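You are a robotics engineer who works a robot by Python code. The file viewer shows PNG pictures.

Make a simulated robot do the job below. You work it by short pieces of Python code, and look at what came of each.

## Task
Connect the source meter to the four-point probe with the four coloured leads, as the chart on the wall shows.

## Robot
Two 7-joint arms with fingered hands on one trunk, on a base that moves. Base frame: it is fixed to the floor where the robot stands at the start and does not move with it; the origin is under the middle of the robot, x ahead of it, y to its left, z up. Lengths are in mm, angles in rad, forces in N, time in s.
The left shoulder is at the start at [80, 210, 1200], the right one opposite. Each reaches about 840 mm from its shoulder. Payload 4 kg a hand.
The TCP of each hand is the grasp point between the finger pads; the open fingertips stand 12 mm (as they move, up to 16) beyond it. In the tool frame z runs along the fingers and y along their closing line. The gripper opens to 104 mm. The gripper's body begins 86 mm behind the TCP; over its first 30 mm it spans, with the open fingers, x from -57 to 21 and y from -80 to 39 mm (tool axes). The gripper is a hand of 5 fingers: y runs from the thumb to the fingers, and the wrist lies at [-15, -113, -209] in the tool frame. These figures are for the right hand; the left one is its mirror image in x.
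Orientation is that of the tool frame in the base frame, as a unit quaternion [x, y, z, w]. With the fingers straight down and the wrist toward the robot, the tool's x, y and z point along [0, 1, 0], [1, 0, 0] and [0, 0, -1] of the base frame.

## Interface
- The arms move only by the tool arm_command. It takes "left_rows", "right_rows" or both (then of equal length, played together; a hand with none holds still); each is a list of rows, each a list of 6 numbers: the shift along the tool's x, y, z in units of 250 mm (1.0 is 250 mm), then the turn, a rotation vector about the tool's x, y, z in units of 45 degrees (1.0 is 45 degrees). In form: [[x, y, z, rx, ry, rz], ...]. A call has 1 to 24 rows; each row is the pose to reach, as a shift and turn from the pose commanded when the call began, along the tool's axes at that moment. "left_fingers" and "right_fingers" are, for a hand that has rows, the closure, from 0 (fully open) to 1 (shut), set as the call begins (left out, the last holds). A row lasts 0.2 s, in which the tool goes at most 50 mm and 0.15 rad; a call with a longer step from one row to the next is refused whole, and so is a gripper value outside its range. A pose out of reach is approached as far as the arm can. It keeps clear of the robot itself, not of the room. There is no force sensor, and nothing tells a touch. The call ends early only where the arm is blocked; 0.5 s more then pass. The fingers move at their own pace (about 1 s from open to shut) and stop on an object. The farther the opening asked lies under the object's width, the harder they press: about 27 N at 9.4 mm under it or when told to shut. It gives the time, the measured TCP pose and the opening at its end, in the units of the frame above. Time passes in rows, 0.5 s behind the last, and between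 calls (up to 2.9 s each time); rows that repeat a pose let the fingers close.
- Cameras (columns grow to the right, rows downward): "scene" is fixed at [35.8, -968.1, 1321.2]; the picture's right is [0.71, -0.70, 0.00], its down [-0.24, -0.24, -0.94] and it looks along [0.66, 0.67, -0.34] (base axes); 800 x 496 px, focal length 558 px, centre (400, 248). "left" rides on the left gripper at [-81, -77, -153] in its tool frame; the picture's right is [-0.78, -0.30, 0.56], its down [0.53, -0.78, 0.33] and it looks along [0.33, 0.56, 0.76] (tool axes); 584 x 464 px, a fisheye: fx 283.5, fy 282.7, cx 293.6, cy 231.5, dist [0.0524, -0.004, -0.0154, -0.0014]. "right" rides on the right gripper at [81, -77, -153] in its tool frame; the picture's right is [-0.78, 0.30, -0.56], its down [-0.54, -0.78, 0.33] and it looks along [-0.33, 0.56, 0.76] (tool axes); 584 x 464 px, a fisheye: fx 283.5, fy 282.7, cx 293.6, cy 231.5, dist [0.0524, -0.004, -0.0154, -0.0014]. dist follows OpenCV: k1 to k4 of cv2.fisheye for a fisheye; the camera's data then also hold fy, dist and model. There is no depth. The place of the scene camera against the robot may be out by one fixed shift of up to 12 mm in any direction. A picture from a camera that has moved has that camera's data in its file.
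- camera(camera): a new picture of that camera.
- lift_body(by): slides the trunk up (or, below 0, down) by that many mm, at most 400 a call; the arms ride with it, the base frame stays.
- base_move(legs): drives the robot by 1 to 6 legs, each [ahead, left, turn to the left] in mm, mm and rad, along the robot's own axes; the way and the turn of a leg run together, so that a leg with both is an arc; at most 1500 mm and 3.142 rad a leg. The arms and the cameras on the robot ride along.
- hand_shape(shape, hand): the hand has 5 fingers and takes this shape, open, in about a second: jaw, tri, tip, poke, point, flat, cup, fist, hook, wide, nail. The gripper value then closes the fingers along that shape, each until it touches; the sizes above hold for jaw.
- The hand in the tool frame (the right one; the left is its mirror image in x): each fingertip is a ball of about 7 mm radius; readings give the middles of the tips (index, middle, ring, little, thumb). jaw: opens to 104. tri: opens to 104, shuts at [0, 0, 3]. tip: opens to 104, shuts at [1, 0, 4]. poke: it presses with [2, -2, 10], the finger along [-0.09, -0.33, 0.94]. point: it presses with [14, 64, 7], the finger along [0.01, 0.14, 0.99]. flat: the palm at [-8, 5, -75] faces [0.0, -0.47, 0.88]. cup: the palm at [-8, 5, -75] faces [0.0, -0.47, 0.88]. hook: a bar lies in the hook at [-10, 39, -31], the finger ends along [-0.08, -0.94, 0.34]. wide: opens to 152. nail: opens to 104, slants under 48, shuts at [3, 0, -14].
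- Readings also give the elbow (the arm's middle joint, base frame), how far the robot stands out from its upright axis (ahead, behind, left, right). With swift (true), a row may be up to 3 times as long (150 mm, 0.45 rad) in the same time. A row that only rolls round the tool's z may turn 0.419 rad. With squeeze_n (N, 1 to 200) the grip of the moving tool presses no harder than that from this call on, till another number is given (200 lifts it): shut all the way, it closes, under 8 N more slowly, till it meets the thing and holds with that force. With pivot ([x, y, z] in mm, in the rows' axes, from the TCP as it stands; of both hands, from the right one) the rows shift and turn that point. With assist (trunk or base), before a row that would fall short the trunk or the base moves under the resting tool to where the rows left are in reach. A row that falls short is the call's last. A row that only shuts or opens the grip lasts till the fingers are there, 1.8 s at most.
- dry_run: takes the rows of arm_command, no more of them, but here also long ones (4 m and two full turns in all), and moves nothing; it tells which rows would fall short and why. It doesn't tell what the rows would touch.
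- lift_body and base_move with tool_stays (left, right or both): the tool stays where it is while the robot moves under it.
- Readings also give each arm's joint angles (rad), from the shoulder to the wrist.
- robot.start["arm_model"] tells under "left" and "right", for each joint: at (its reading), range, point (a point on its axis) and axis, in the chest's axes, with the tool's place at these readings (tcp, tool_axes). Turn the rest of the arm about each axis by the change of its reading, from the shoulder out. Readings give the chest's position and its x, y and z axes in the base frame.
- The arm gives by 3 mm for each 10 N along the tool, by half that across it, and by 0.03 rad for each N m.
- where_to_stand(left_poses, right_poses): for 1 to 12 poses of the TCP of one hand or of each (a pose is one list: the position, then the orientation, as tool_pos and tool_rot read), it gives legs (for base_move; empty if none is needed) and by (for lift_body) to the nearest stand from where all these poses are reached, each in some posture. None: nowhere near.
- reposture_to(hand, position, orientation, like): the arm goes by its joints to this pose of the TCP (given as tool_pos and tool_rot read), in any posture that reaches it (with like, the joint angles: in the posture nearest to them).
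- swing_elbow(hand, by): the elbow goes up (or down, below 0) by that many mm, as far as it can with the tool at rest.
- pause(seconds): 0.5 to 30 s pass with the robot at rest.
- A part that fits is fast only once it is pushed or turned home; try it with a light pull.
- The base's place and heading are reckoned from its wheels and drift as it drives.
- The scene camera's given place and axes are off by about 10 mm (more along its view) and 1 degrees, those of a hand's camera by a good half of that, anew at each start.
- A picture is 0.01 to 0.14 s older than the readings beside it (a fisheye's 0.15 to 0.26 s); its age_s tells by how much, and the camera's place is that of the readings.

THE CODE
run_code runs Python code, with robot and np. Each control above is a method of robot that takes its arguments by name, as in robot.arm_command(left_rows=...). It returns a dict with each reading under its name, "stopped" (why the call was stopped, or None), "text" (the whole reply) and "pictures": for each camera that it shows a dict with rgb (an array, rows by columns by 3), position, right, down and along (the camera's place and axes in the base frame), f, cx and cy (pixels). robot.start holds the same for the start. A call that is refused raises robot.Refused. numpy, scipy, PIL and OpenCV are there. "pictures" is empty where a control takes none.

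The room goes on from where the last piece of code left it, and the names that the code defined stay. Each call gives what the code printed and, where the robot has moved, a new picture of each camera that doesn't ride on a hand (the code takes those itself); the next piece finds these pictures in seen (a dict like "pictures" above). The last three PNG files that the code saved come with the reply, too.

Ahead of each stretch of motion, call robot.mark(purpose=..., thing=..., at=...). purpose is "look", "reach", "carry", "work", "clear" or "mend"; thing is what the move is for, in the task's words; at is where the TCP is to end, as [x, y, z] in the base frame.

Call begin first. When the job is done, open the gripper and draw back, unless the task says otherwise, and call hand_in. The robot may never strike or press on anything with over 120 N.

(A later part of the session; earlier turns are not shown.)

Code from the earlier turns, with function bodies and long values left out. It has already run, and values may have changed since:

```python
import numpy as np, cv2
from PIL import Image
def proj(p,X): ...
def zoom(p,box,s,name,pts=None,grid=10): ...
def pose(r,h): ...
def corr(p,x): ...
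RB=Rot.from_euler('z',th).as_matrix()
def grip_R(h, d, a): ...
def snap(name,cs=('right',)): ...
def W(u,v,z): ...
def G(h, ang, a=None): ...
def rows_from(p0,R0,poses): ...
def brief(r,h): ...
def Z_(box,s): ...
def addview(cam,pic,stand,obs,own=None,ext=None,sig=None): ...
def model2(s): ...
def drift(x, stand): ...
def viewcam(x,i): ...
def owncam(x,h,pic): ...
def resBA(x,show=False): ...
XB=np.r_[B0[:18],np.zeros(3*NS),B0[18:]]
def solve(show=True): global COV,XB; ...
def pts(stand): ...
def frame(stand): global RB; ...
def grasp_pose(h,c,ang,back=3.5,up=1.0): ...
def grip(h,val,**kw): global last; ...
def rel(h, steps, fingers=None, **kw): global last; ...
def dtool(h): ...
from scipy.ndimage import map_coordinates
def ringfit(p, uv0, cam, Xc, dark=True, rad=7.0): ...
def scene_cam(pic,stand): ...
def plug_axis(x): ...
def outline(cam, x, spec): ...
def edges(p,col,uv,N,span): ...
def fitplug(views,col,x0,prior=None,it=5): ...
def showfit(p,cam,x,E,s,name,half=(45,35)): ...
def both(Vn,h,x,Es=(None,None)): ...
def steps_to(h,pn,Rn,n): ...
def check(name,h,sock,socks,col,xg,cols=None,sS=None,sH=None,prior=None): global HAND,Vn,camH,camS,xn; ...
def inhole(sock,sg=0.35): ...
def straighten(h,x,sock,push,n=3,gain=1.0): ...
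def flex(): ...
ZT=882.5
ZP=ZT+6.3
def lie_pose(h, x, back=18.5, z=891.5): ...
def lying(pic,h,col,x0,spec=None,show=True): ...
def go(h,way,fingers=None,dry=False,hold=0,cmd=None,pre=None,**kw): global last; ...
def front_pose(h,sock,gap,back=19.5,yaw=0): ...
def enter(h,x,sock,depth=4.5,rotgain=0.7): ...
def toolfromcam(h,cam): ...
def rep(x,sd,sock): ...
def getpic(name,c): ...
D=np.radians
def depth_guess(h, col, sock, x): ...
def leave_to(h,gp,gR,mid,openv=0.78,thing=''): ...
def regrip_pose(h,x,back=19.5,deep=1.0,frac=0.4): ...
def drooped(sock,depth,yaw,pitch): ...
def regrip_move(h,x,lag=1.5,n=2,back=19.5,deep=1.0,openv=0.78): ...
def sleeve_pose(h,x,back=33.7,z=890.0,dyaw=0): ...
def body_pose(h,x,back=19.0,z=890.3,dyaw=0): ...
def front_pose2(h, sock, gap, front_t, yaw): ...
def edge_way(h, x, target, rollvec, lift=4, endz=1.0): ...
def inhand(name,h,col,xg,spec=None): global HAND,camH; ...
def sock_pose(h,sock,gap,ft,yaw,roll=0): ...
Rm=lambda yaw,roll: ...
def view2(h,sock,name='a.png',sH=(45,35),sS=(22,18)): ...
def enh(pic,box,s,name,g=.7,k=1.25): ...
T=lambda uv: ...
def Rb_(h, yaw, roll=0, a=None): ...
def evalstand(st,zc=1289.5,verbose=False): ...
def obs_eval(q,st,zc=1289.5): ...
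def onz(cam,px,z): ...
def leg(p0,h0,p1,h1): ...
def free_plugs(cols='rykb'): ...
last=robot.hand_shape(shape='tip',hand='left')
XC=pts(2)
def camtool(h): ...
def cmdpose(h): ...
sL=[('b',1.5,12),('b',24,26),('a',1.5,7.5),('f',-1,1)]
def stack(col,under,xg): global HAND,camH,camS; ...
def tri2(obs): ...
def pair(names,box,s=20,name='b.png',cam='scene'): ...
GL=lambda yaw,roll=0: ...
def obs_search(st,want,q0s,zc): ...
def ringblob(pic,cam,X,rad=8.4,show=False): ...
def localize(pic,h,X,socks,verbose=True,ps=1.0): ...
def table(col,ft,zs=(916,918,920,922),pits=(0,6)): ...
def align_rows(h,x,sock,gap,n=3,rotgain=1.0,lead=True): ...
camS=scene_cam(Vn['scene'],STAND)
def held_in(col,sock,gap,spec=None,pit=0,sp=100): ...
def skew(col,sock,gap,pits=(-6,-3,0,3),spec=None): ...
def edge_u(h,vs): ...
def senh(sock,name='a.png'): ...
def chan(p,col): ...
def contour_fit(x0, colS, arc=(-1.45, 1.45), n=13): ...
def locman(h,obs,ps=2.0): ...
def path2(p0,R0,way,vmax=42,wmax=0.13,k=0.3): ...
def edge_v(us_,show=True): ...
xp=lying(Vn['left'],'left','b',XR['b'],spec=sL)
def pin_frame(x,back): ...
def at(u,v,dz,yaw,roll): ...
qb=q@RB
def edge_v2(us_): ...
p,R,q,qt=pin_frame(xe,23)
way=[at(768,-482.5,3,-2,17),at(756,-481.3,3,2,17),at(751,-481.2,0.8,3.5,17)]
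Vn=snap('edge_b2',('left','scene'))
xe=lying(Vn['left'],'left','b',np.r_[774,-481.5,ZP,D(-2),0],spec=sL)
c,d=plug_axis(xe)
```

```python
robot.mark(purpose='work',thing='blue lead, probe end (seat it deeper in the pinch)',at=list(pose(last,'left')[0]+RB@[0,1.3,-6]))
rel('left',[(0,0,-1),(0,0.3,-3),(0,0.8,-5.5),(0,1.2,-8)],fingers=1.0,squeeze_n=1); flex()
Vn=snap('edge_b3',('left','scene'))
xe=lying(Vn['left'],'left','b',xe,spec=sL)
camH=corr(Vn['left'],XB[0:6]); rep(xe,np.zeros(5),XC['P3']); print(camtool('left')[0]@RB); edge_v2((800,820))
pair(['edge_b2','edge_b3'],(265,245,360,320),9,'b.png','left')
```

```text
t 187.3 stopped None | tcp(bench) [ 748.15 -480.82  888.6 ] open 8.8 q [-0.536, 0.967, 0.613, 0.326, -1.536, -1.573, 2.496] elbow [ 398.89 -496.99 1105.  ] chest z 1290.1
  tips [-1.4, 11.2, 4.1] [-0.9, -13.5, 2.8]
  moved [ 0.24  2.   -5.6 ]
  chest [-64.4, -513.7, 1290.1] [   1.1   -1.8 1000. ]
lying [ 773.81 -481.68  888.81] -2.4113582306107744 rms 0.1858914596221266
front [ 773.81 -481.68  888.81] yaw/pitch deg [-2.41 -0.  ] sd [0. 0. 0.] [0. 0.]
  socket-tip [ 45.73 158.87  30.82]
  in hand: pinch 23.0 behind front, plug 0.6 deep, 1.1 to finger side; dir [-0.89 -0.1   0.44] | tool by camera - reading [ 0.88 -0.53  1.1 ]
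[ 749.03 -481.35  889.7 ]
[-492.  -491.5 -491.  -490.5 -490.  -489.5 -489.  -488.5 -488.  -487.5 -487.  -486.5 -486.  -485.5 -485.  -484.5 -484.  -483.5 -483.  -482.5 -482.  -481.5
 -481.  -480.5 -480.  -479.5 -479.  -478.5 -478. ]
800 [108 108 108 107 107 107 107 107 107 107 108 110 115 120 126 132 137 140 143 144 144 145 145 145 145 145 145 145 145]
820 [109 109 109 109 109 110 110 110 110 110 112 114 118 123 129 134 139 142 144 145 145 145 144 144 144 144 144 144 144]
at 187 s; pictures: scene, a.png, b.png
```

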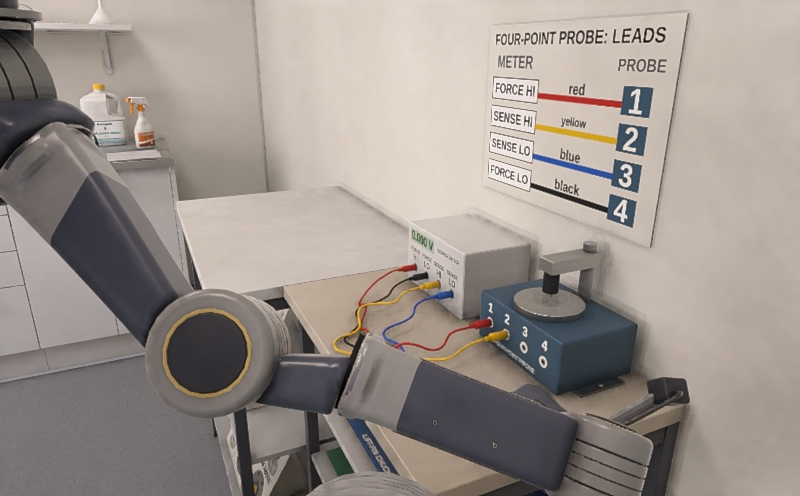

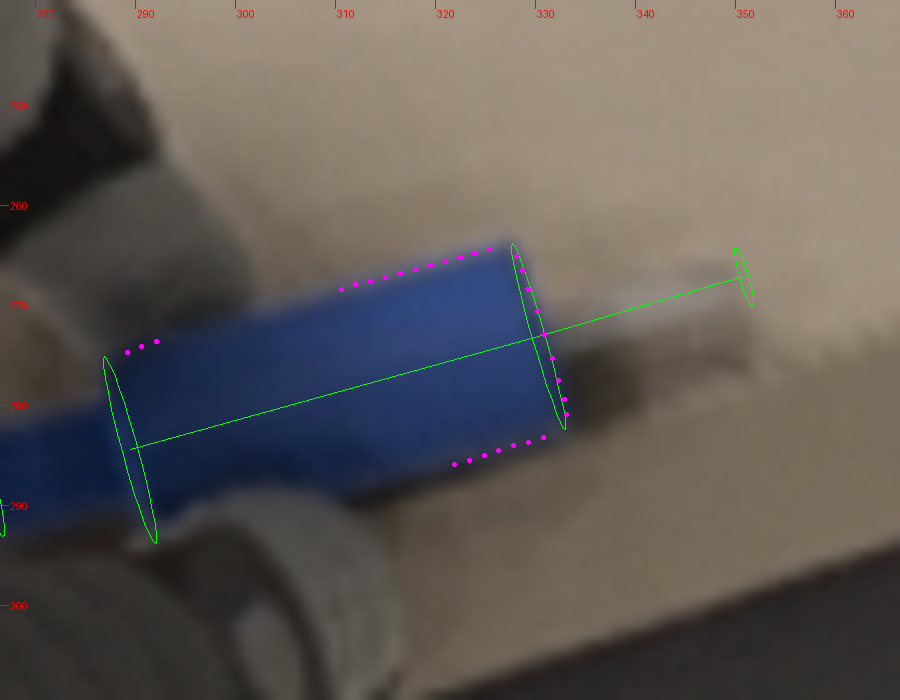

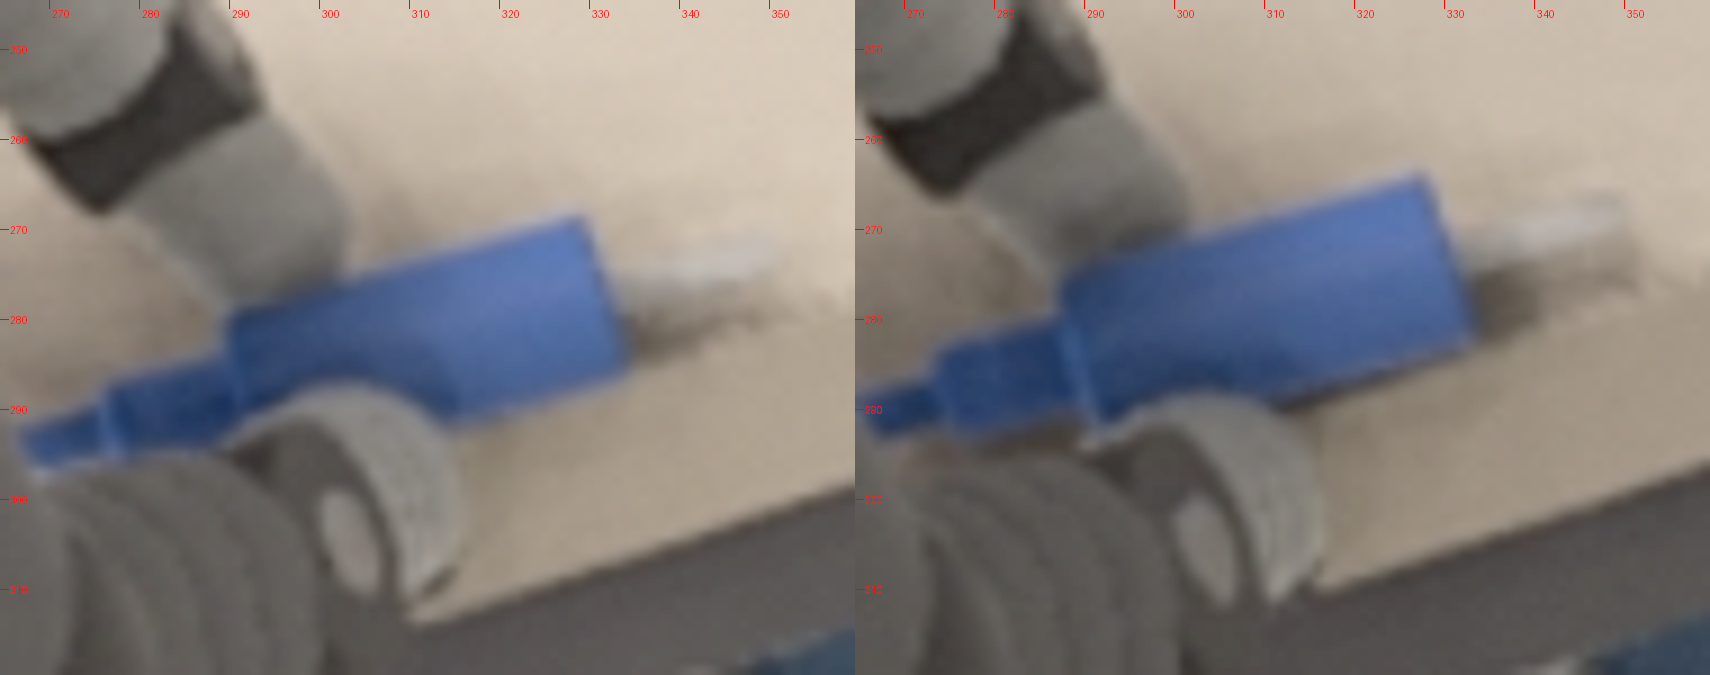

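```python
p,R=toolfromcam('left',camH); c,d=plug_axis(xe); ft=R.T@(c-p); dt=R.T@d; print(ft,dt)
tp,tR=sock_pose('left','P3',12,ft,D(4),D(4)); tp=tp+RB@[-1.5,0,0.5]; print(tp@RB)
p,R=cmdpose('left')
way=[(p+RB@[0,1,16],GL(3,16)),(W(762,-440,938),GL(2,10)),(W(774,-360,945),GL(3,5)),(tp+RB@[-3,-5,12],GL(4,4)),(tp,tR)]
go('left',way,dry=True,vmax=30,wmax=.12,pre=[(p,R)])
robot.mark(purpose='carry',thing='blue lead to probe socket 3',at=list(tp))
go('left',way,vmax=30,wmax=.12,cmd=(p,R),pre=[(p,R)],fingers=1.0,squeeze_n=8); flex()
Vn=snap('pre_b2',('left','scene'))
Image.fromarray(Vn['left']['rgb']).resize((1168,928),Image.BICUBIC).save('b.png')
camH,ob=localize(Vn['left'],'left',XC,['P3','P4'],ps=1.5); table('b',ft,zs=(917,919,921,923))
senh('P3'); print(XC['P3']@RB)
```

```text
[-21.72  -2.05  11.79] [-0.89 -0.1   0.44]
[ 781.23 -323.1   920.37]
8 every row is in reach
left fingertips at the last pose, as now bent (base frame): [[632.0, -558.0, 915.0], [595.0, -565.0, 957.0], [576.0, -563.0, 956.0], [563.0, -562.0, 956.0], [625.0, -582.0, 914.0]]
t 189.9 stopped None | tcp(bench) [ 780.41 -325.48  916.5 ] open 9.1 q [-0.461, 0.745, 0.812, 1.035, -1.312, -1.276, 1.941] elbow [ 374.54 -455.04 1063.  ] chest z 1291.3
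  tips [-0.8, 9.3, 3.9] [-1.6, -13.0, 2.5]
  rows 8 err [-0.82 -2.38 -3.87] [0.12 0.21 0.24]
  chest [-64.0, -514.9, 1291.3] [   1.9   -1.8 1000. ]
  area 137.80555555555557 130.9234168444891 shift [-4.09 -3.11]
  area 185.2777777777778 178.52739159011253 shift [-4.3  -3.37]
cam shift [ 1.76 -2.43 -0.88] [-0.03  0.05  0.01] res px [ 0.07  0.03 -0.02  0.  ]
tool [ 781.93 -324.69  917.29] prior front [ 806.73 -324.89  916.95]
917 0 [ 806.7 -323.7  917. ] yaw 4.4 cost 0.9 tip [ 820.7 -322.7  917. ] scene tip [515.7 350.2] front [508.2 352.5] rear [493.  357.3] sleeve [487.7 359. ] tool [-5.  -0.9  2.9]
917 6 [ 807.3 -323.7  917. ] yaw 0.8 cost 1.5 tip [ 821.3 -323.5  918.5] scene tip [516.5 349.5] front [508.5 352.4] rear [492.7 358.4] sleeve [487.1 360.5] tool [-4.7  0.1  5.1]
919 0 [ 806.4 -324.8  919. ] yaw 4.7 cost 3.3 tip [ 820.4 -323.6  919. ] scene tip [516.  349.3] front [508.6 351.7] rear [493.5 356.5] sleeve [488.1 358.3] tool [-5.7 -2.   0.9]
919 6 [ 807.1 -324.8  919. ] yaw 1.1 cost 2.9 tip [ 821.  -324.5  920.5] scene tip [516.8 348.6] front [508.9 351.6] rear [493.1 357.6] sleeve [487.5 359.7] tool [-5.4 -0.9  3.1]
921 0 [ 806.2 -325.9  921. ] yaw 5.3 cost 7.3 tip [ 820.1 -324.6  921. ] scene tip [516.4 348.4] front [508.9 350.9] rear [493.9 355.8] sleeve [488.6 357.5] tool [-6.3 -3.  -1.1]
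921 6 [ 806.8 -325.9  921. ] yaw 1.4 cost 6.1 tip [ 820.7 -325.5  922.5] scene tip [517.2 347.7] front [509.3 350.8] rear [493.5 356.8] sleeve [487.9 359. ] tool [-6.  -1.9  1.1]
923 0 [ 805.9 -326.9  923. ] yaw 5.7 cost 12.9 tip [ 819.8 -325.5  923. ] scene tip [516.7 347.5] front [509.3 350. ] rear [494.4 355. ] sleeve [489.1 356.8] tool [-7.  -4.1 -3.1]
923 6 [ 806.6 -327.   923. ] yaw 1.6 cost 10.8 tip [ 820.5 -326.6  924.5] scene tip [517.6 346.9] front [509.7 349.9] rear [493.9 356. ] sleeve [488.3 358.2] tool [-6.7 -2.9 -0.9]
[ 833.53 -323.4   919.63]
at 190 s; pictures: scene, b.png, a.png
```

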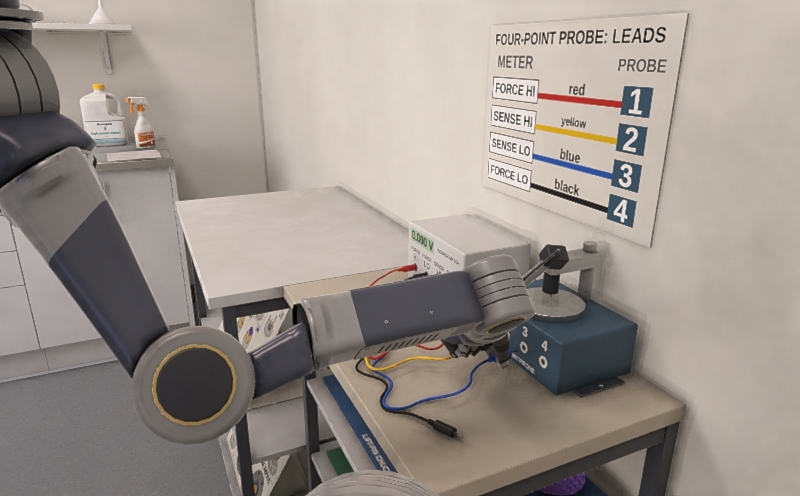

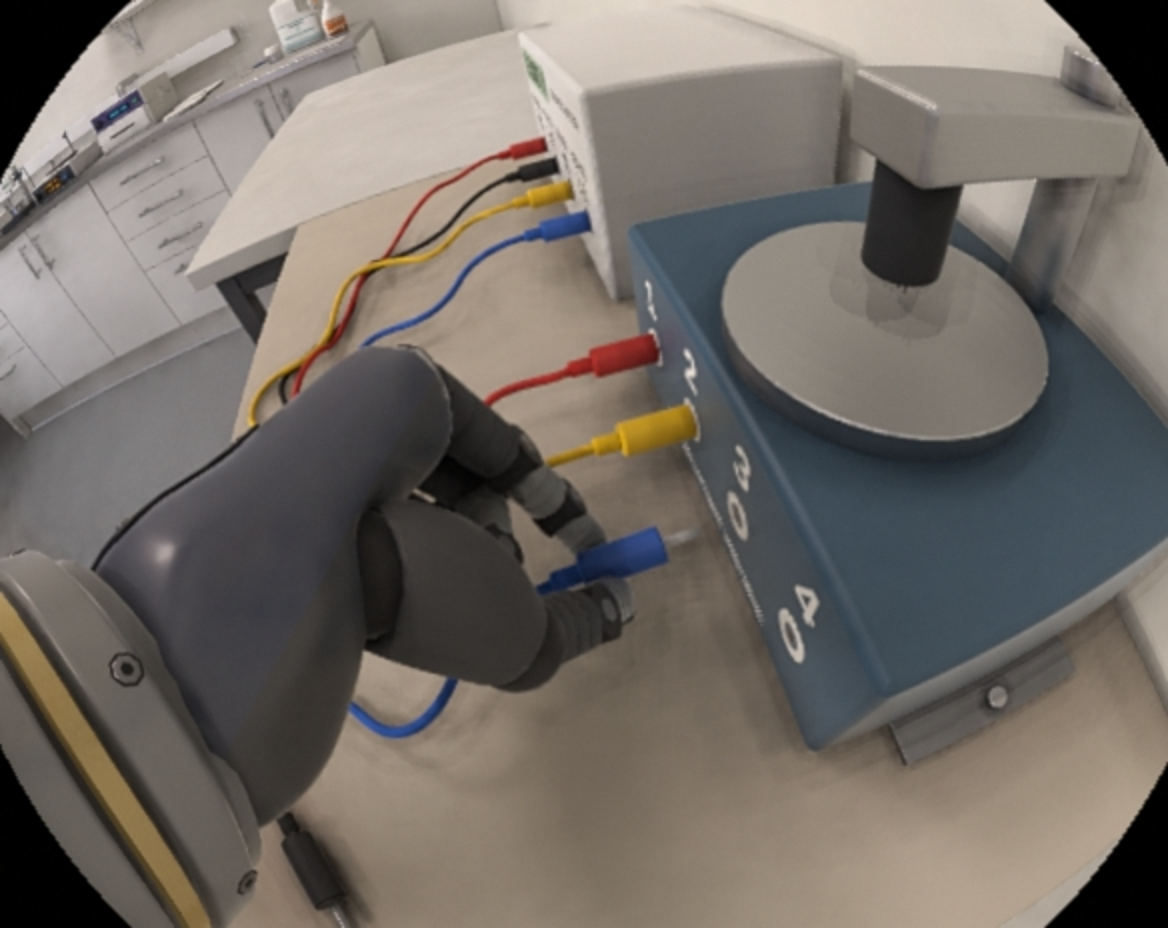

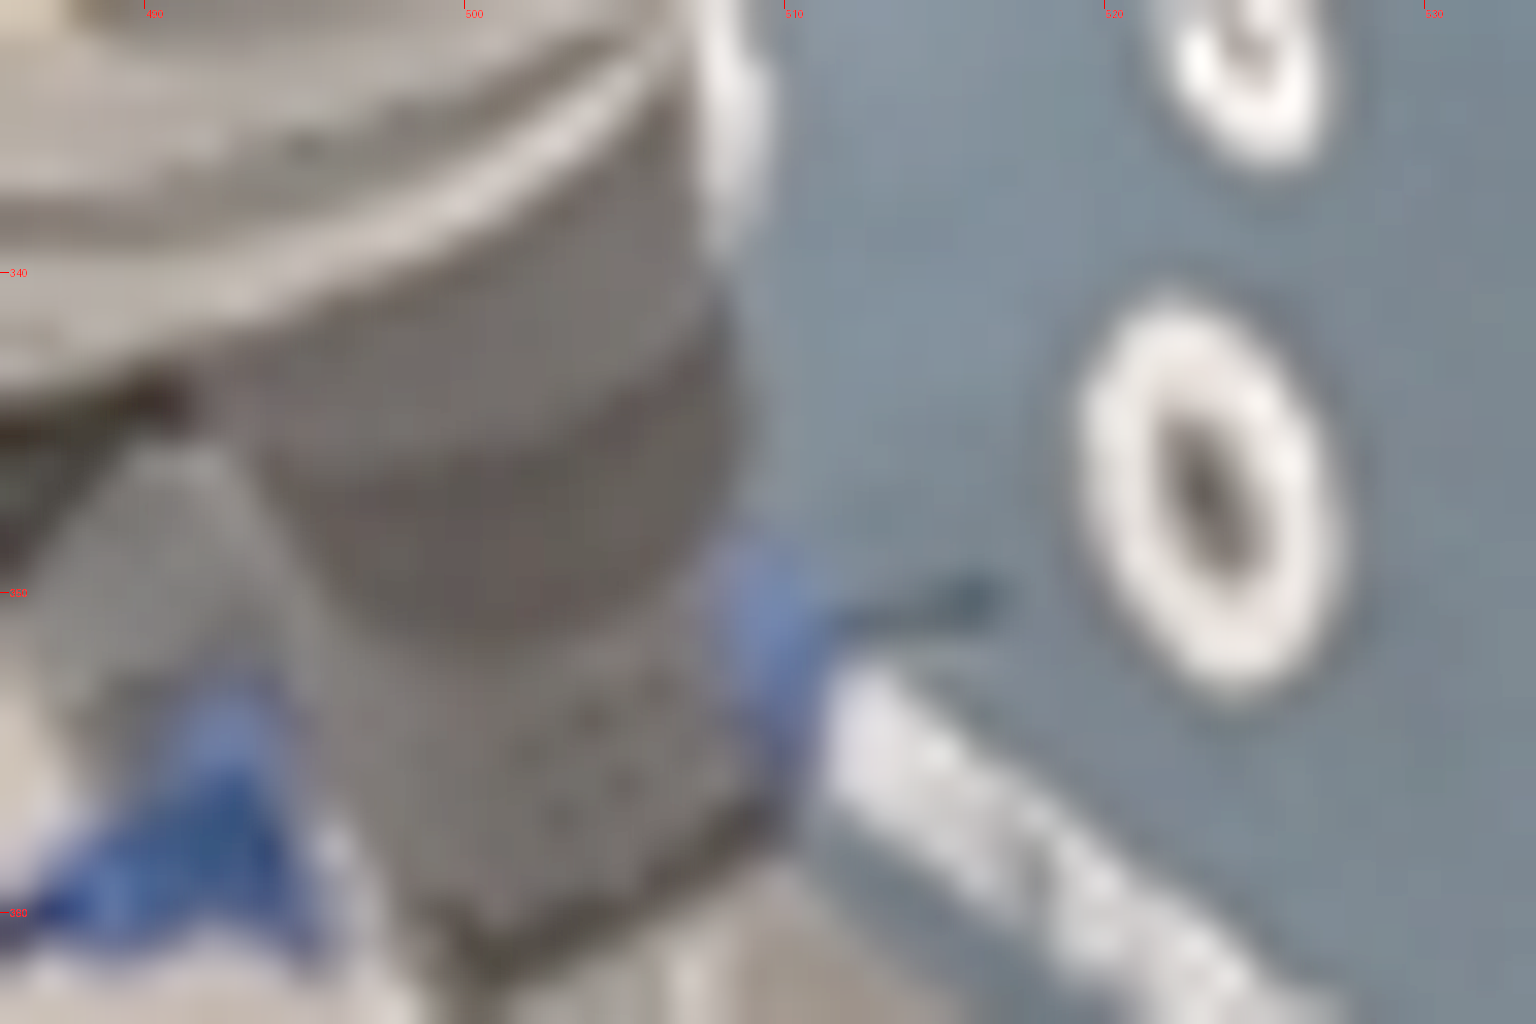

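```python
xn=np.array([806.9,-323.7,916.9,D(4.0),D(0.5)])
robot.mark(purpose='carry',thing='blue lead into probe socket 3',at=list(pose(last,'left')[0]+RB@[16,1,3]))
enter('left',xn,'P3',depth=4,rotgain=.6)
Vn=snap('in_b2',('left','scene'))
camH,ob=localize(Vn['left'],'left',XC,['P4'],ps=2); print(proj(camH,XC['P3'])); skew('b','P3',12,pits=(-3,0,3,6))
view2('left','P3','b.png'); senh('P3')
```

```text
align [16.61  0.95  2.81] [-0.   0.3 -2.4]
t 191.1 stopped None | tcp(bench) [ 794.96 -322.5   918.5 ] open 9.2 q [-0.419, 0.775, 0.799, 0.995, -1.302, -1.236, 1.899] elbow [ 385.72 -454.23 1068.1 ] chest z 1291.3
  tips [-0.8, 9.3, 3.9] [-1.6, -13.0, 2.5]
  moved [14.55  2.97  2.  ]
  chest [-64.5, -514.6, 1291.3] [   1.5   -1.6 1000. ]
  area 136.72222222222223 130.46092138085078 shift [-5.1  -2.33]
cam shift [ 2.19 -2.33 -0.17] [-0.01  0.03 -0.01] res px [0.03 0.01]
[344.55 264.42]
-3 [ 821.9 -324.3  920.3] yaw 5.5 cost 3.7 scene front [517.2 348.5] rear [502.7 352.5] sleeve [497.5 353.9] tool [-5.1 -1.3  1.4]
0 [ 822.3 -324.   919.7] yaw 3.7 cost 2.5 scene front [517.3 348.7] rear [502.3 353.3] sleeve [496.9 354.9] tool [-4.6 -0.5  3. ]
3 [ 822.7 -323.6  919.1] yaw 2.0 cost 2.3 scene front [517.3 348.9] rear [501.9 354.1] sleeve [496.5 355.9] tool [-4.3  0.3  4.6]
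6 [ 823.1 -323.3  918.6] yaw 0.2 cost 3.3 scene front [517.4 349.1] rear [501.7 354.9] sleeve [496.1 356.9] tool [-4.   1.   6.3]
at 191 s; pictures: scene, b.png, a.png
```

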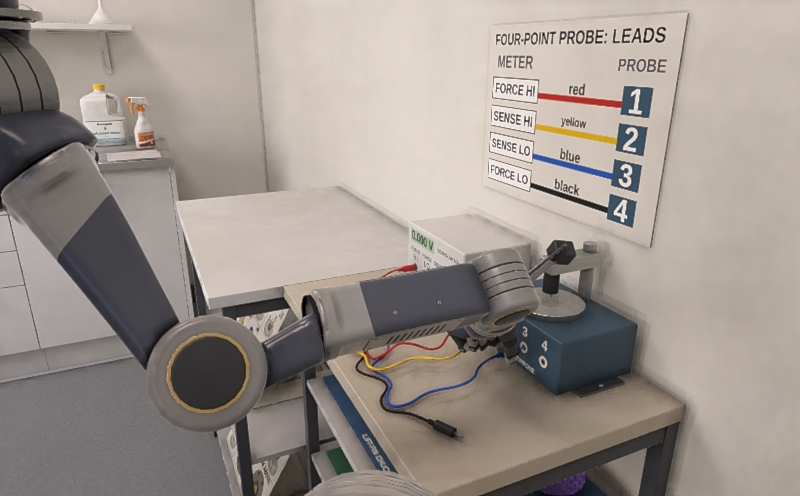

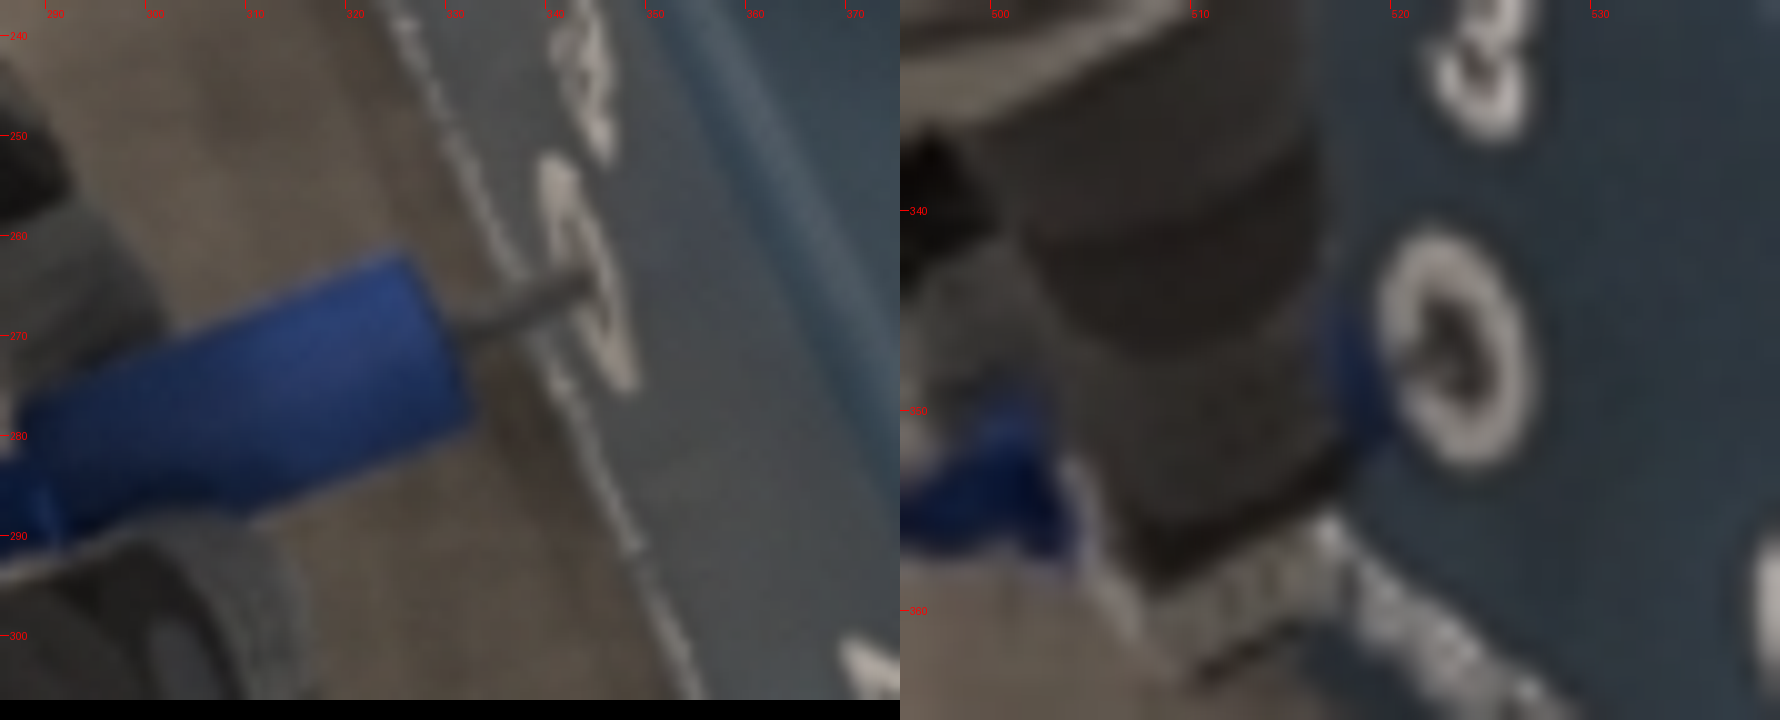

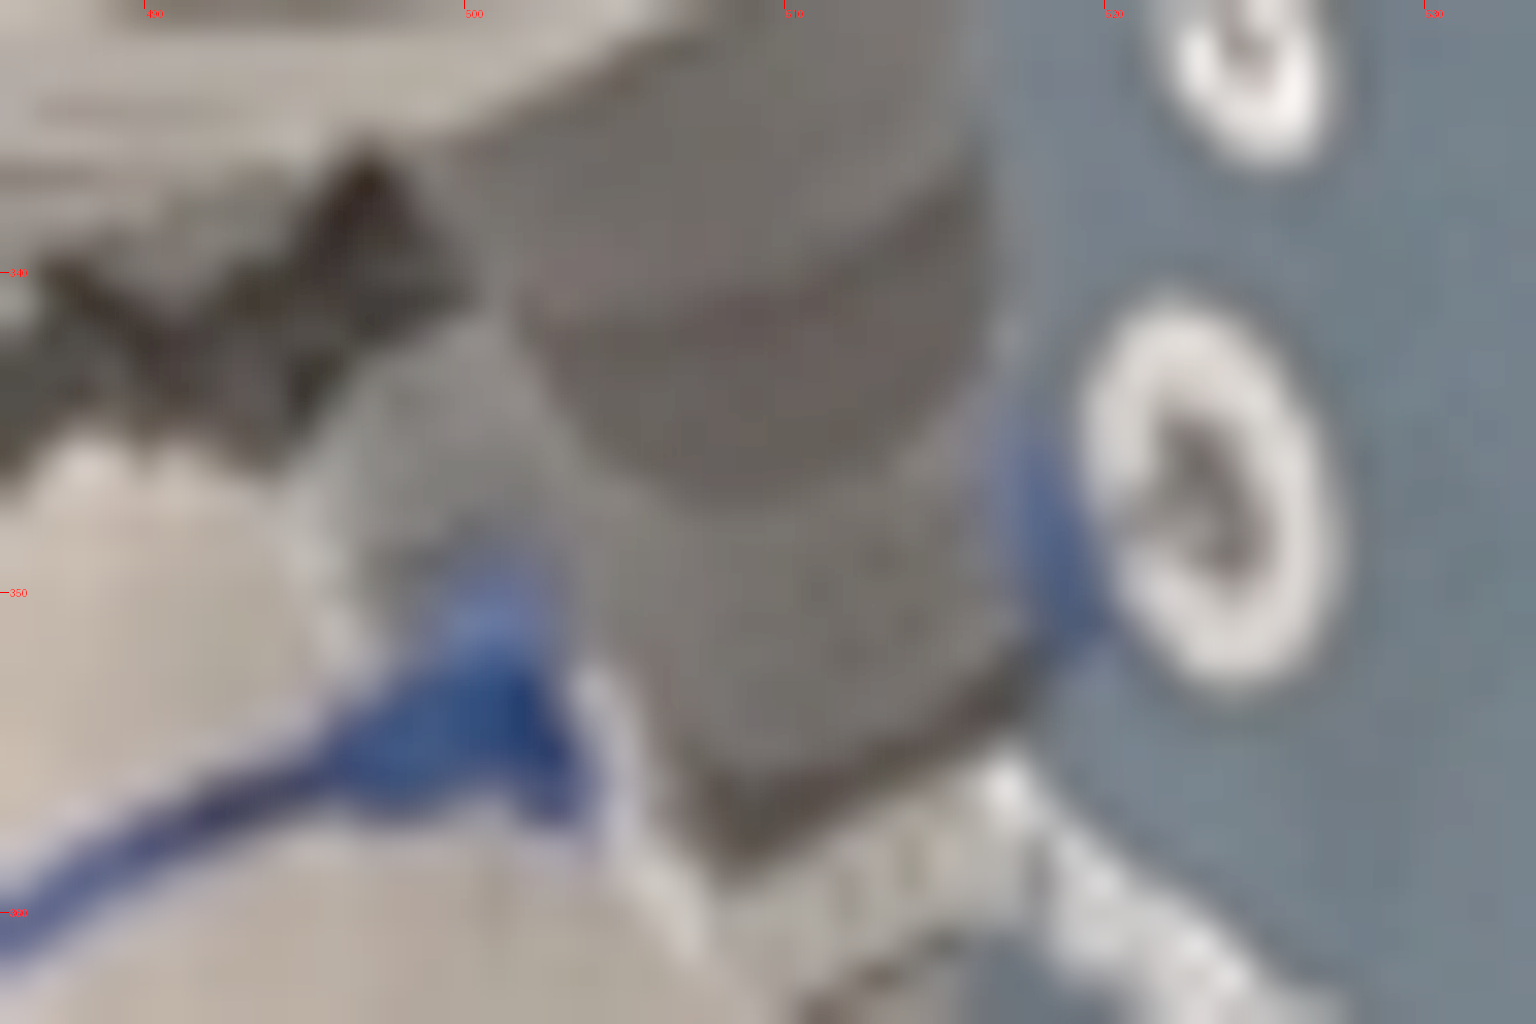

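```python
robot.mark(purpose='work',thing='blue lead, press into probe socket 3',at=list(pose(last,'left')[0]+RB@[12,0,-1]))
rel('left',[(0,0.8,0,0,0,D(-.5)),(4,0.8,-0.4,0,0,D(0)),(8.5,0.6,-0.9,0,0,D(.5)),(13,0.4,-1.3,0,0,D(.9))],fingers=1.0,squeeze_n=25); flex()
Vn=snap('push_b2',('left','scene'))
view2('left','P3','b.png'); senh('P3')
camH,ob=localize(Vn['left'],'left',XC,['P4'],ps=2); print(proj(camH,XC['P3'])); skew('b','P3',5,pits=(-6,-3,0,3))
```

```text
t 192.1 stopped None | tcp(bench) [ 803.35 -321.31  917.3 ] open 5.1 q [-0.377, 0.813, 0.785, 0.916, -1.326, -1.234, 1.932] elbow [ 398.46 -455.72 1072.  ] chest z 1290.0
  tips [-1.5, 8.8, 3.8] [-0.3, -11.7, 2.8]
  moved [ 8.39  1.19 -1.2 ]
  chest [-68.0, -512.7, 1290.0] [  -0.9   -0.9 1000. ]
  area 76.22222222222221 99.12321725751099 shift [-2.44 -3.7 ]
cam shift [ 0.59 -2.38 -0.52] [-0.02  0.01  0.  ] res px [0.01 0.02]
[336.51 269.57]
-6 [ 825.9 -323.5  920.5] yaw 6.5 cost 10.0 scene front [519.2 347.6] rear [505.  350.7] sleeve [500.  351.9] tool [-3.9 -2.2 -1.2]
-3 [ 826.3 -323.3  920.1] yaw 4.7 cost 7.9 scene front [519.3 347.7] rear [504.6 351.5] sleeve [499.4 352.8] tool [-3.4 -1.5  0.2]
0 [ 826.6 -323.1  919.7] yaw 2.9 cost 6.4 scene front [519.4 347.8] rear [504.2 352.2] sleeve [498.9 353.8] tool [-3.1 -0.8  1.6]
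3 [ 827.  -322.9  919.4] yaw 1.0 cost 5.9 scene front [519.5 347.9] rear [504.  352.9] sleeve [498.5 354.7] tool [-2.8 -0.1  3. ]
at 192 s; pictures: scene, b.png, a.png
```

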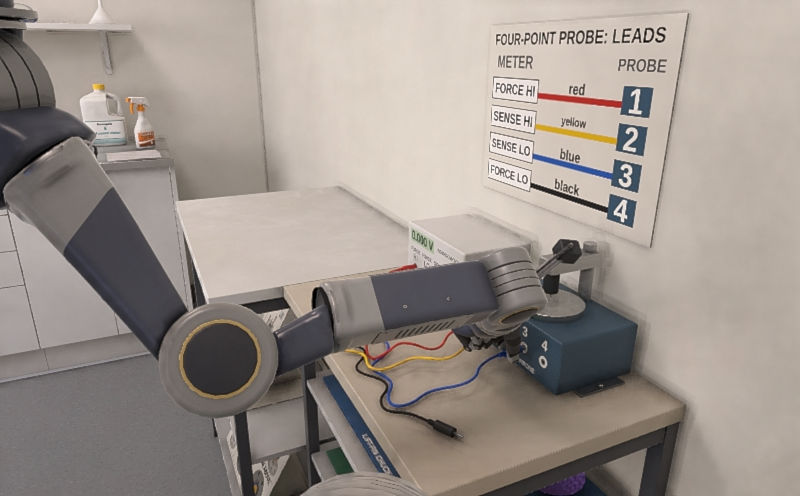

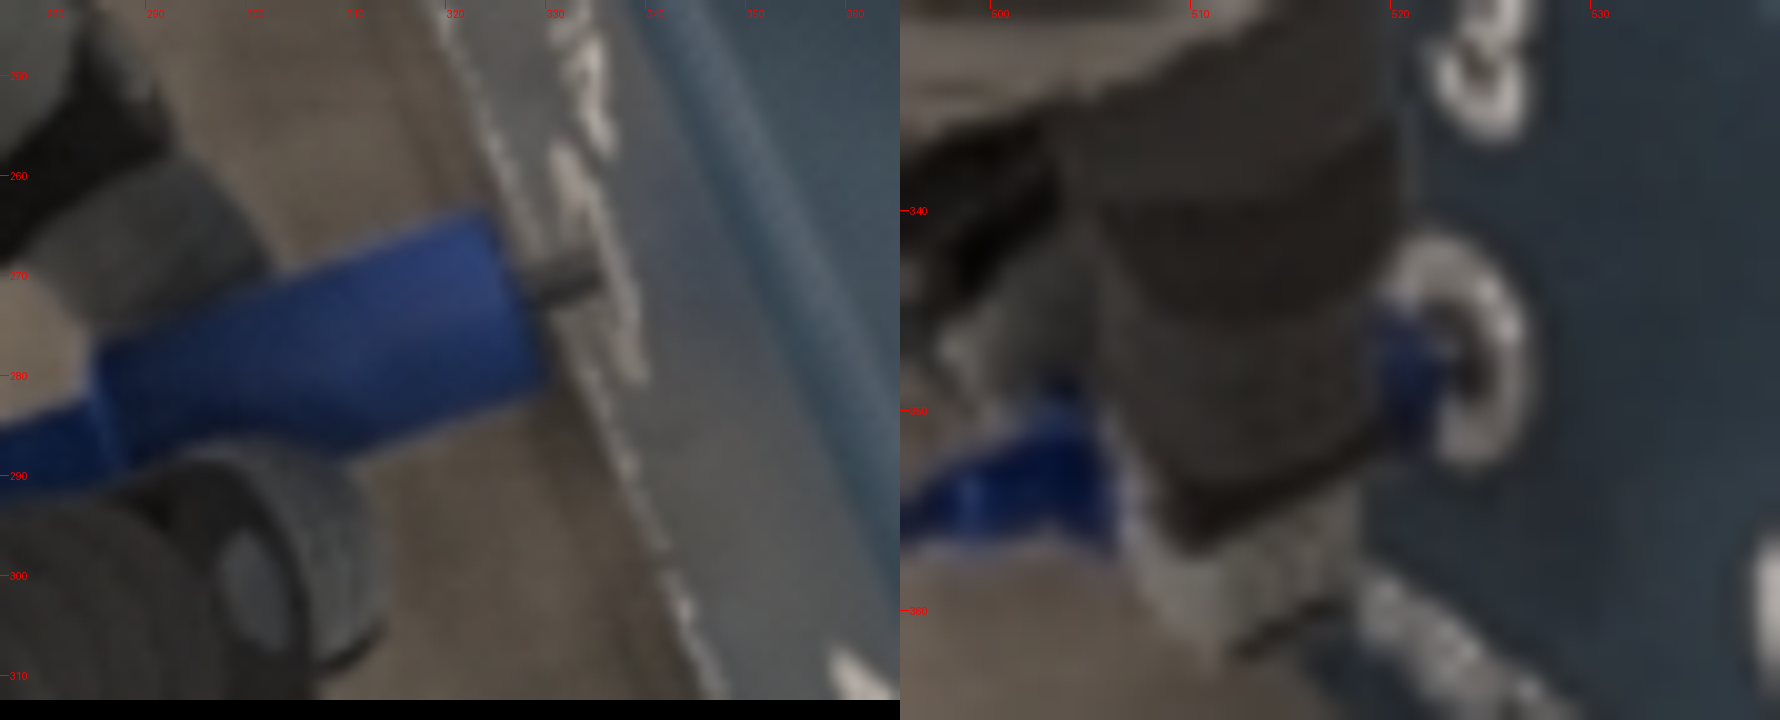

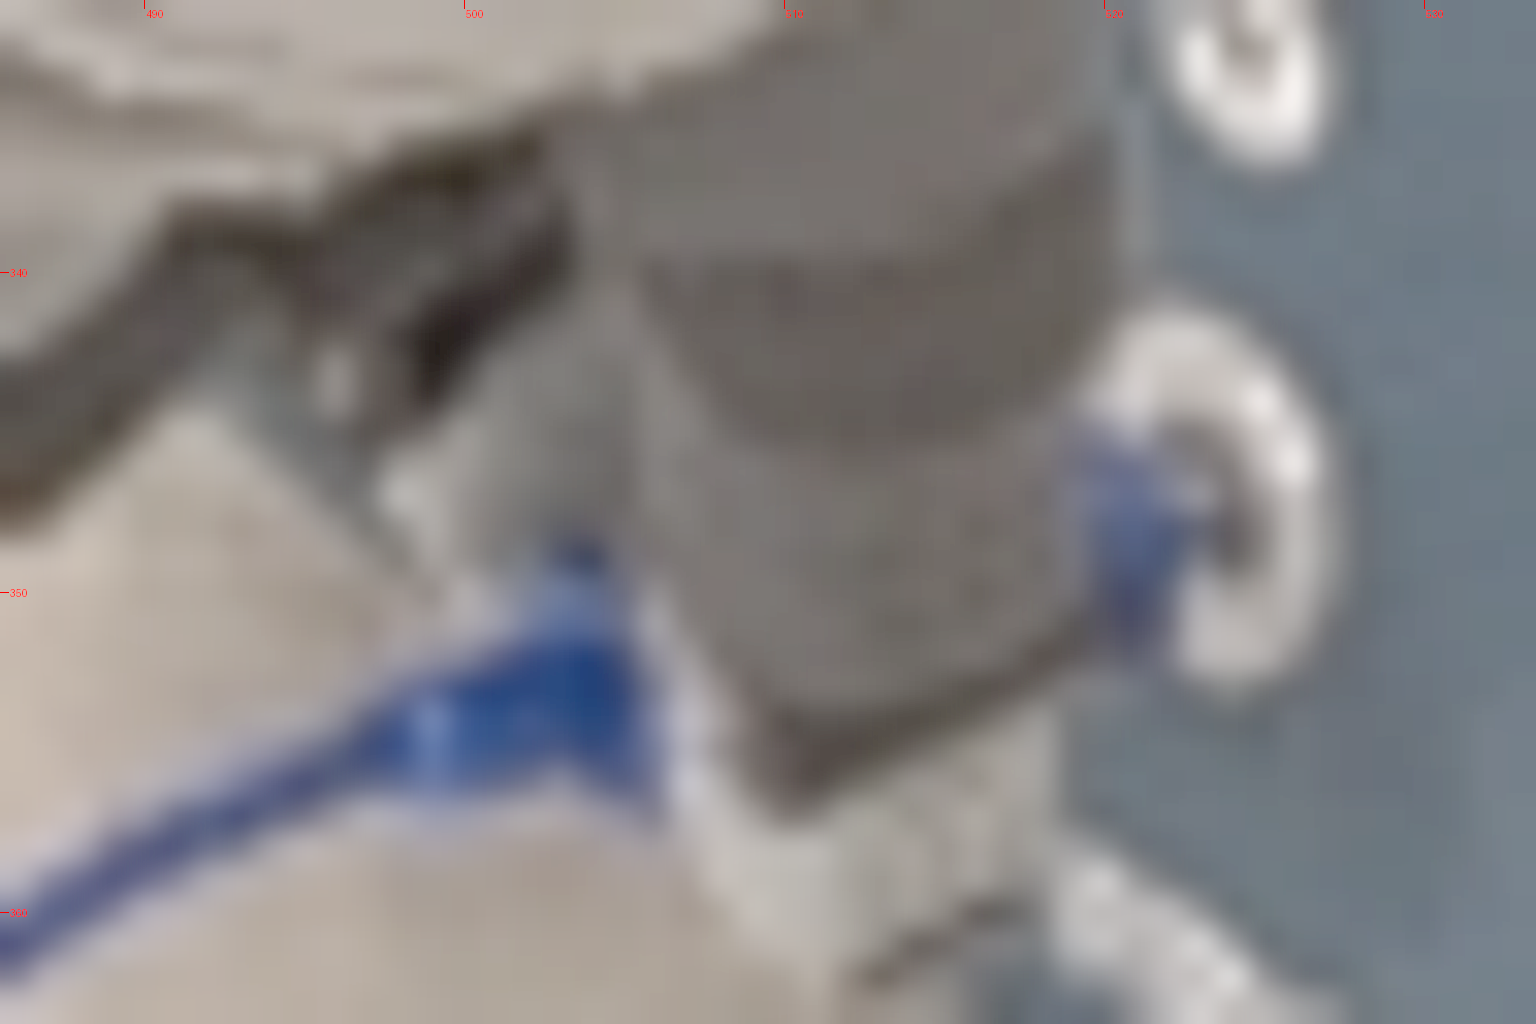

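```python
rel('left',[(0,0.6,1.0),(2,0.8,1.4),(4.5,0.8,1.4),(7,0.8,1.4)]); flex()
Vn=snap('push_b3',('left','scene'))
pair(['push_b2','push_b3'],(265,240,360,315),9,'a.png','left'); pair(['push_b2','push_b3'],(488,334,530,364),21,'b.png')
```

```text
t 193.1 stopped None | tcp(bench) [ 808.69 -321.1   920.  ] open 4.6 q [-0.351, 0.838, 0.775, 0.876, -1.337, -1.234, 1.939] elbow [ 405.49 -450.13 1076.2 ] chest z 1289.6
  tips [-1.4, 10.5, 4.3] [5.1, -10.8, 1.5]
  moved [5.34 0.21 2.7 ]
  chest [-68.0, -512.6, 1289.6] [  -1.5   -0.8 1000. ]
at 193 s; pictures: scene, a.png, b.png
```

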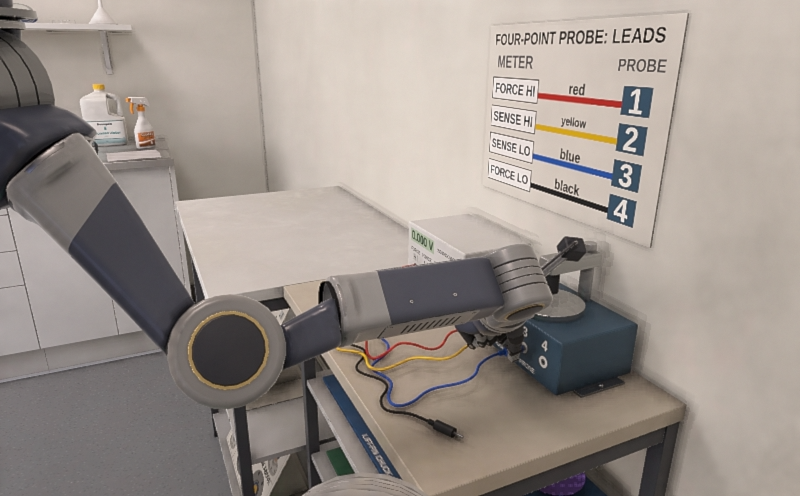

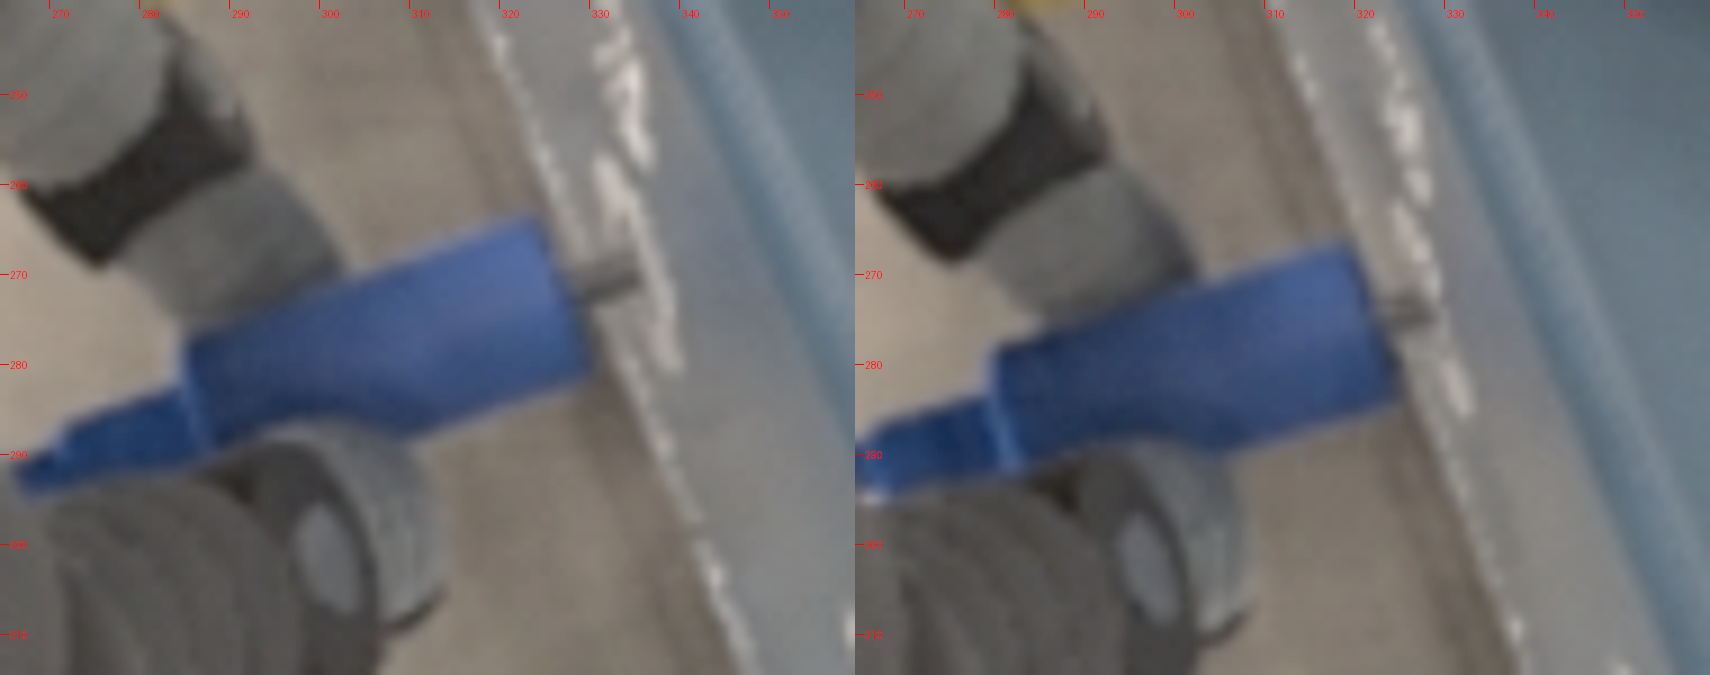

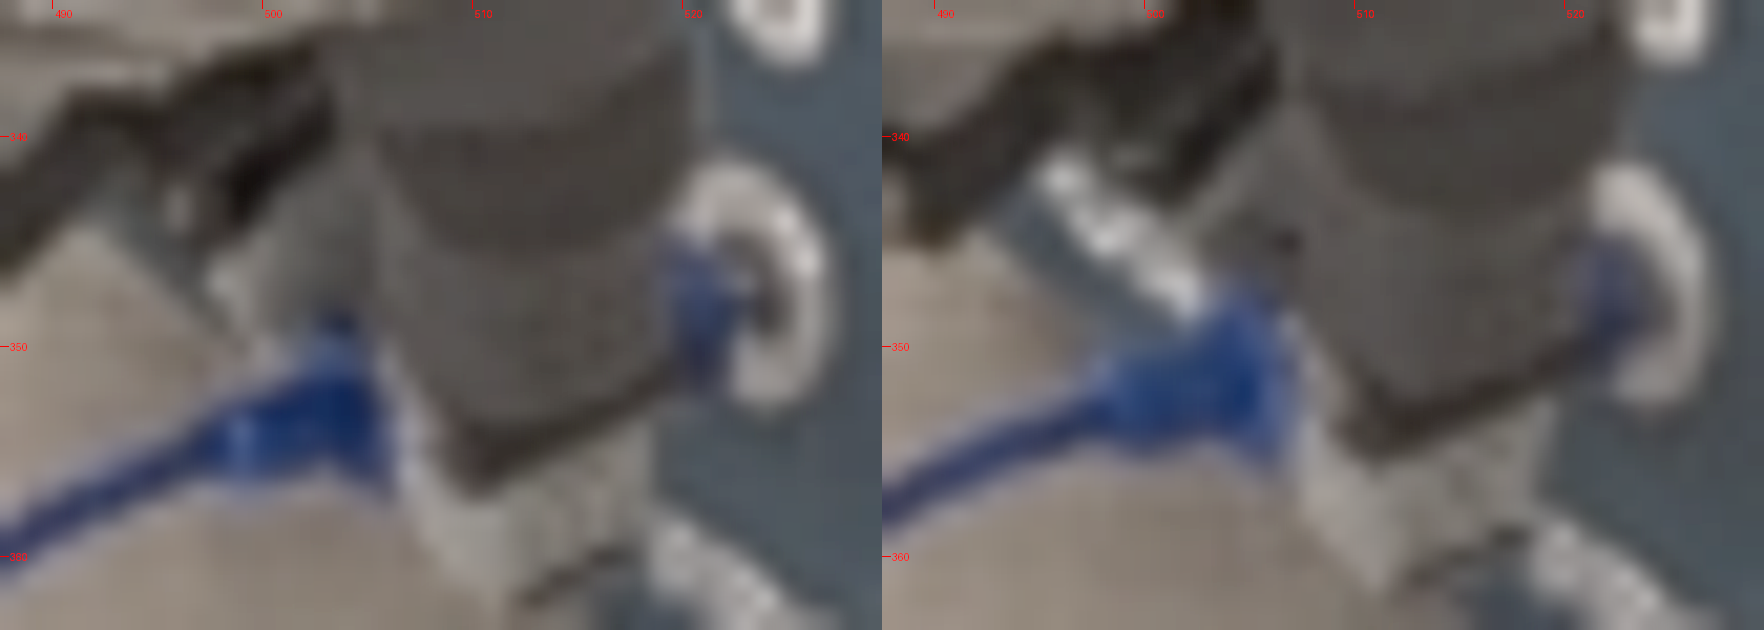

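```python
camH=locman('left',{'P3':(328.8,274.3)}); skew('b','P3',5,pits=(-6,-3,0,3))
c0=XC['P3']; print('level',proj(camS,c0-RB@[5,0,0]),proj(camS,c0-RB@[32.5,0,0]),proj(camS,c0-RB@[42,0,0])); senh('P3')
```

```text
-6 [ 828.3 -322.8  920.2] yaw 3.0 cost 11.8 scene front [520.2 347.1] rear [505.4 349.8] sleeve [500.1 350.7] tool [-0.7 -1.9 -2.9]
-3 [ 828.7 -322.7  919.9] yaw 1.2 cost 9.8 scene front [520.4 347.2] rear [505.  350.5] sleeve [499.6 351.7] tool [-0.3 -1.3 -1.5]
0 [ 829.  -322.5  919.7] yaw -0.5 cost 8.5 scene front [520.5 347.3] rear [504.7 351.2] sleeve [499.2 352.6] tool [-0.  -0.7 -0.2]
3 [ 829.3 -322.4  919.5] yaw -2.2 cost 8.3 scene front [520.6 347.3] rear [504.5 351.9] sleeve [498.8 353.5] tool [ 0.2 -0.1  1. ]
level [520.58 347.66] [504.89 351.66] [499.37 353.07]
at 193 s; pictures: a.png
```

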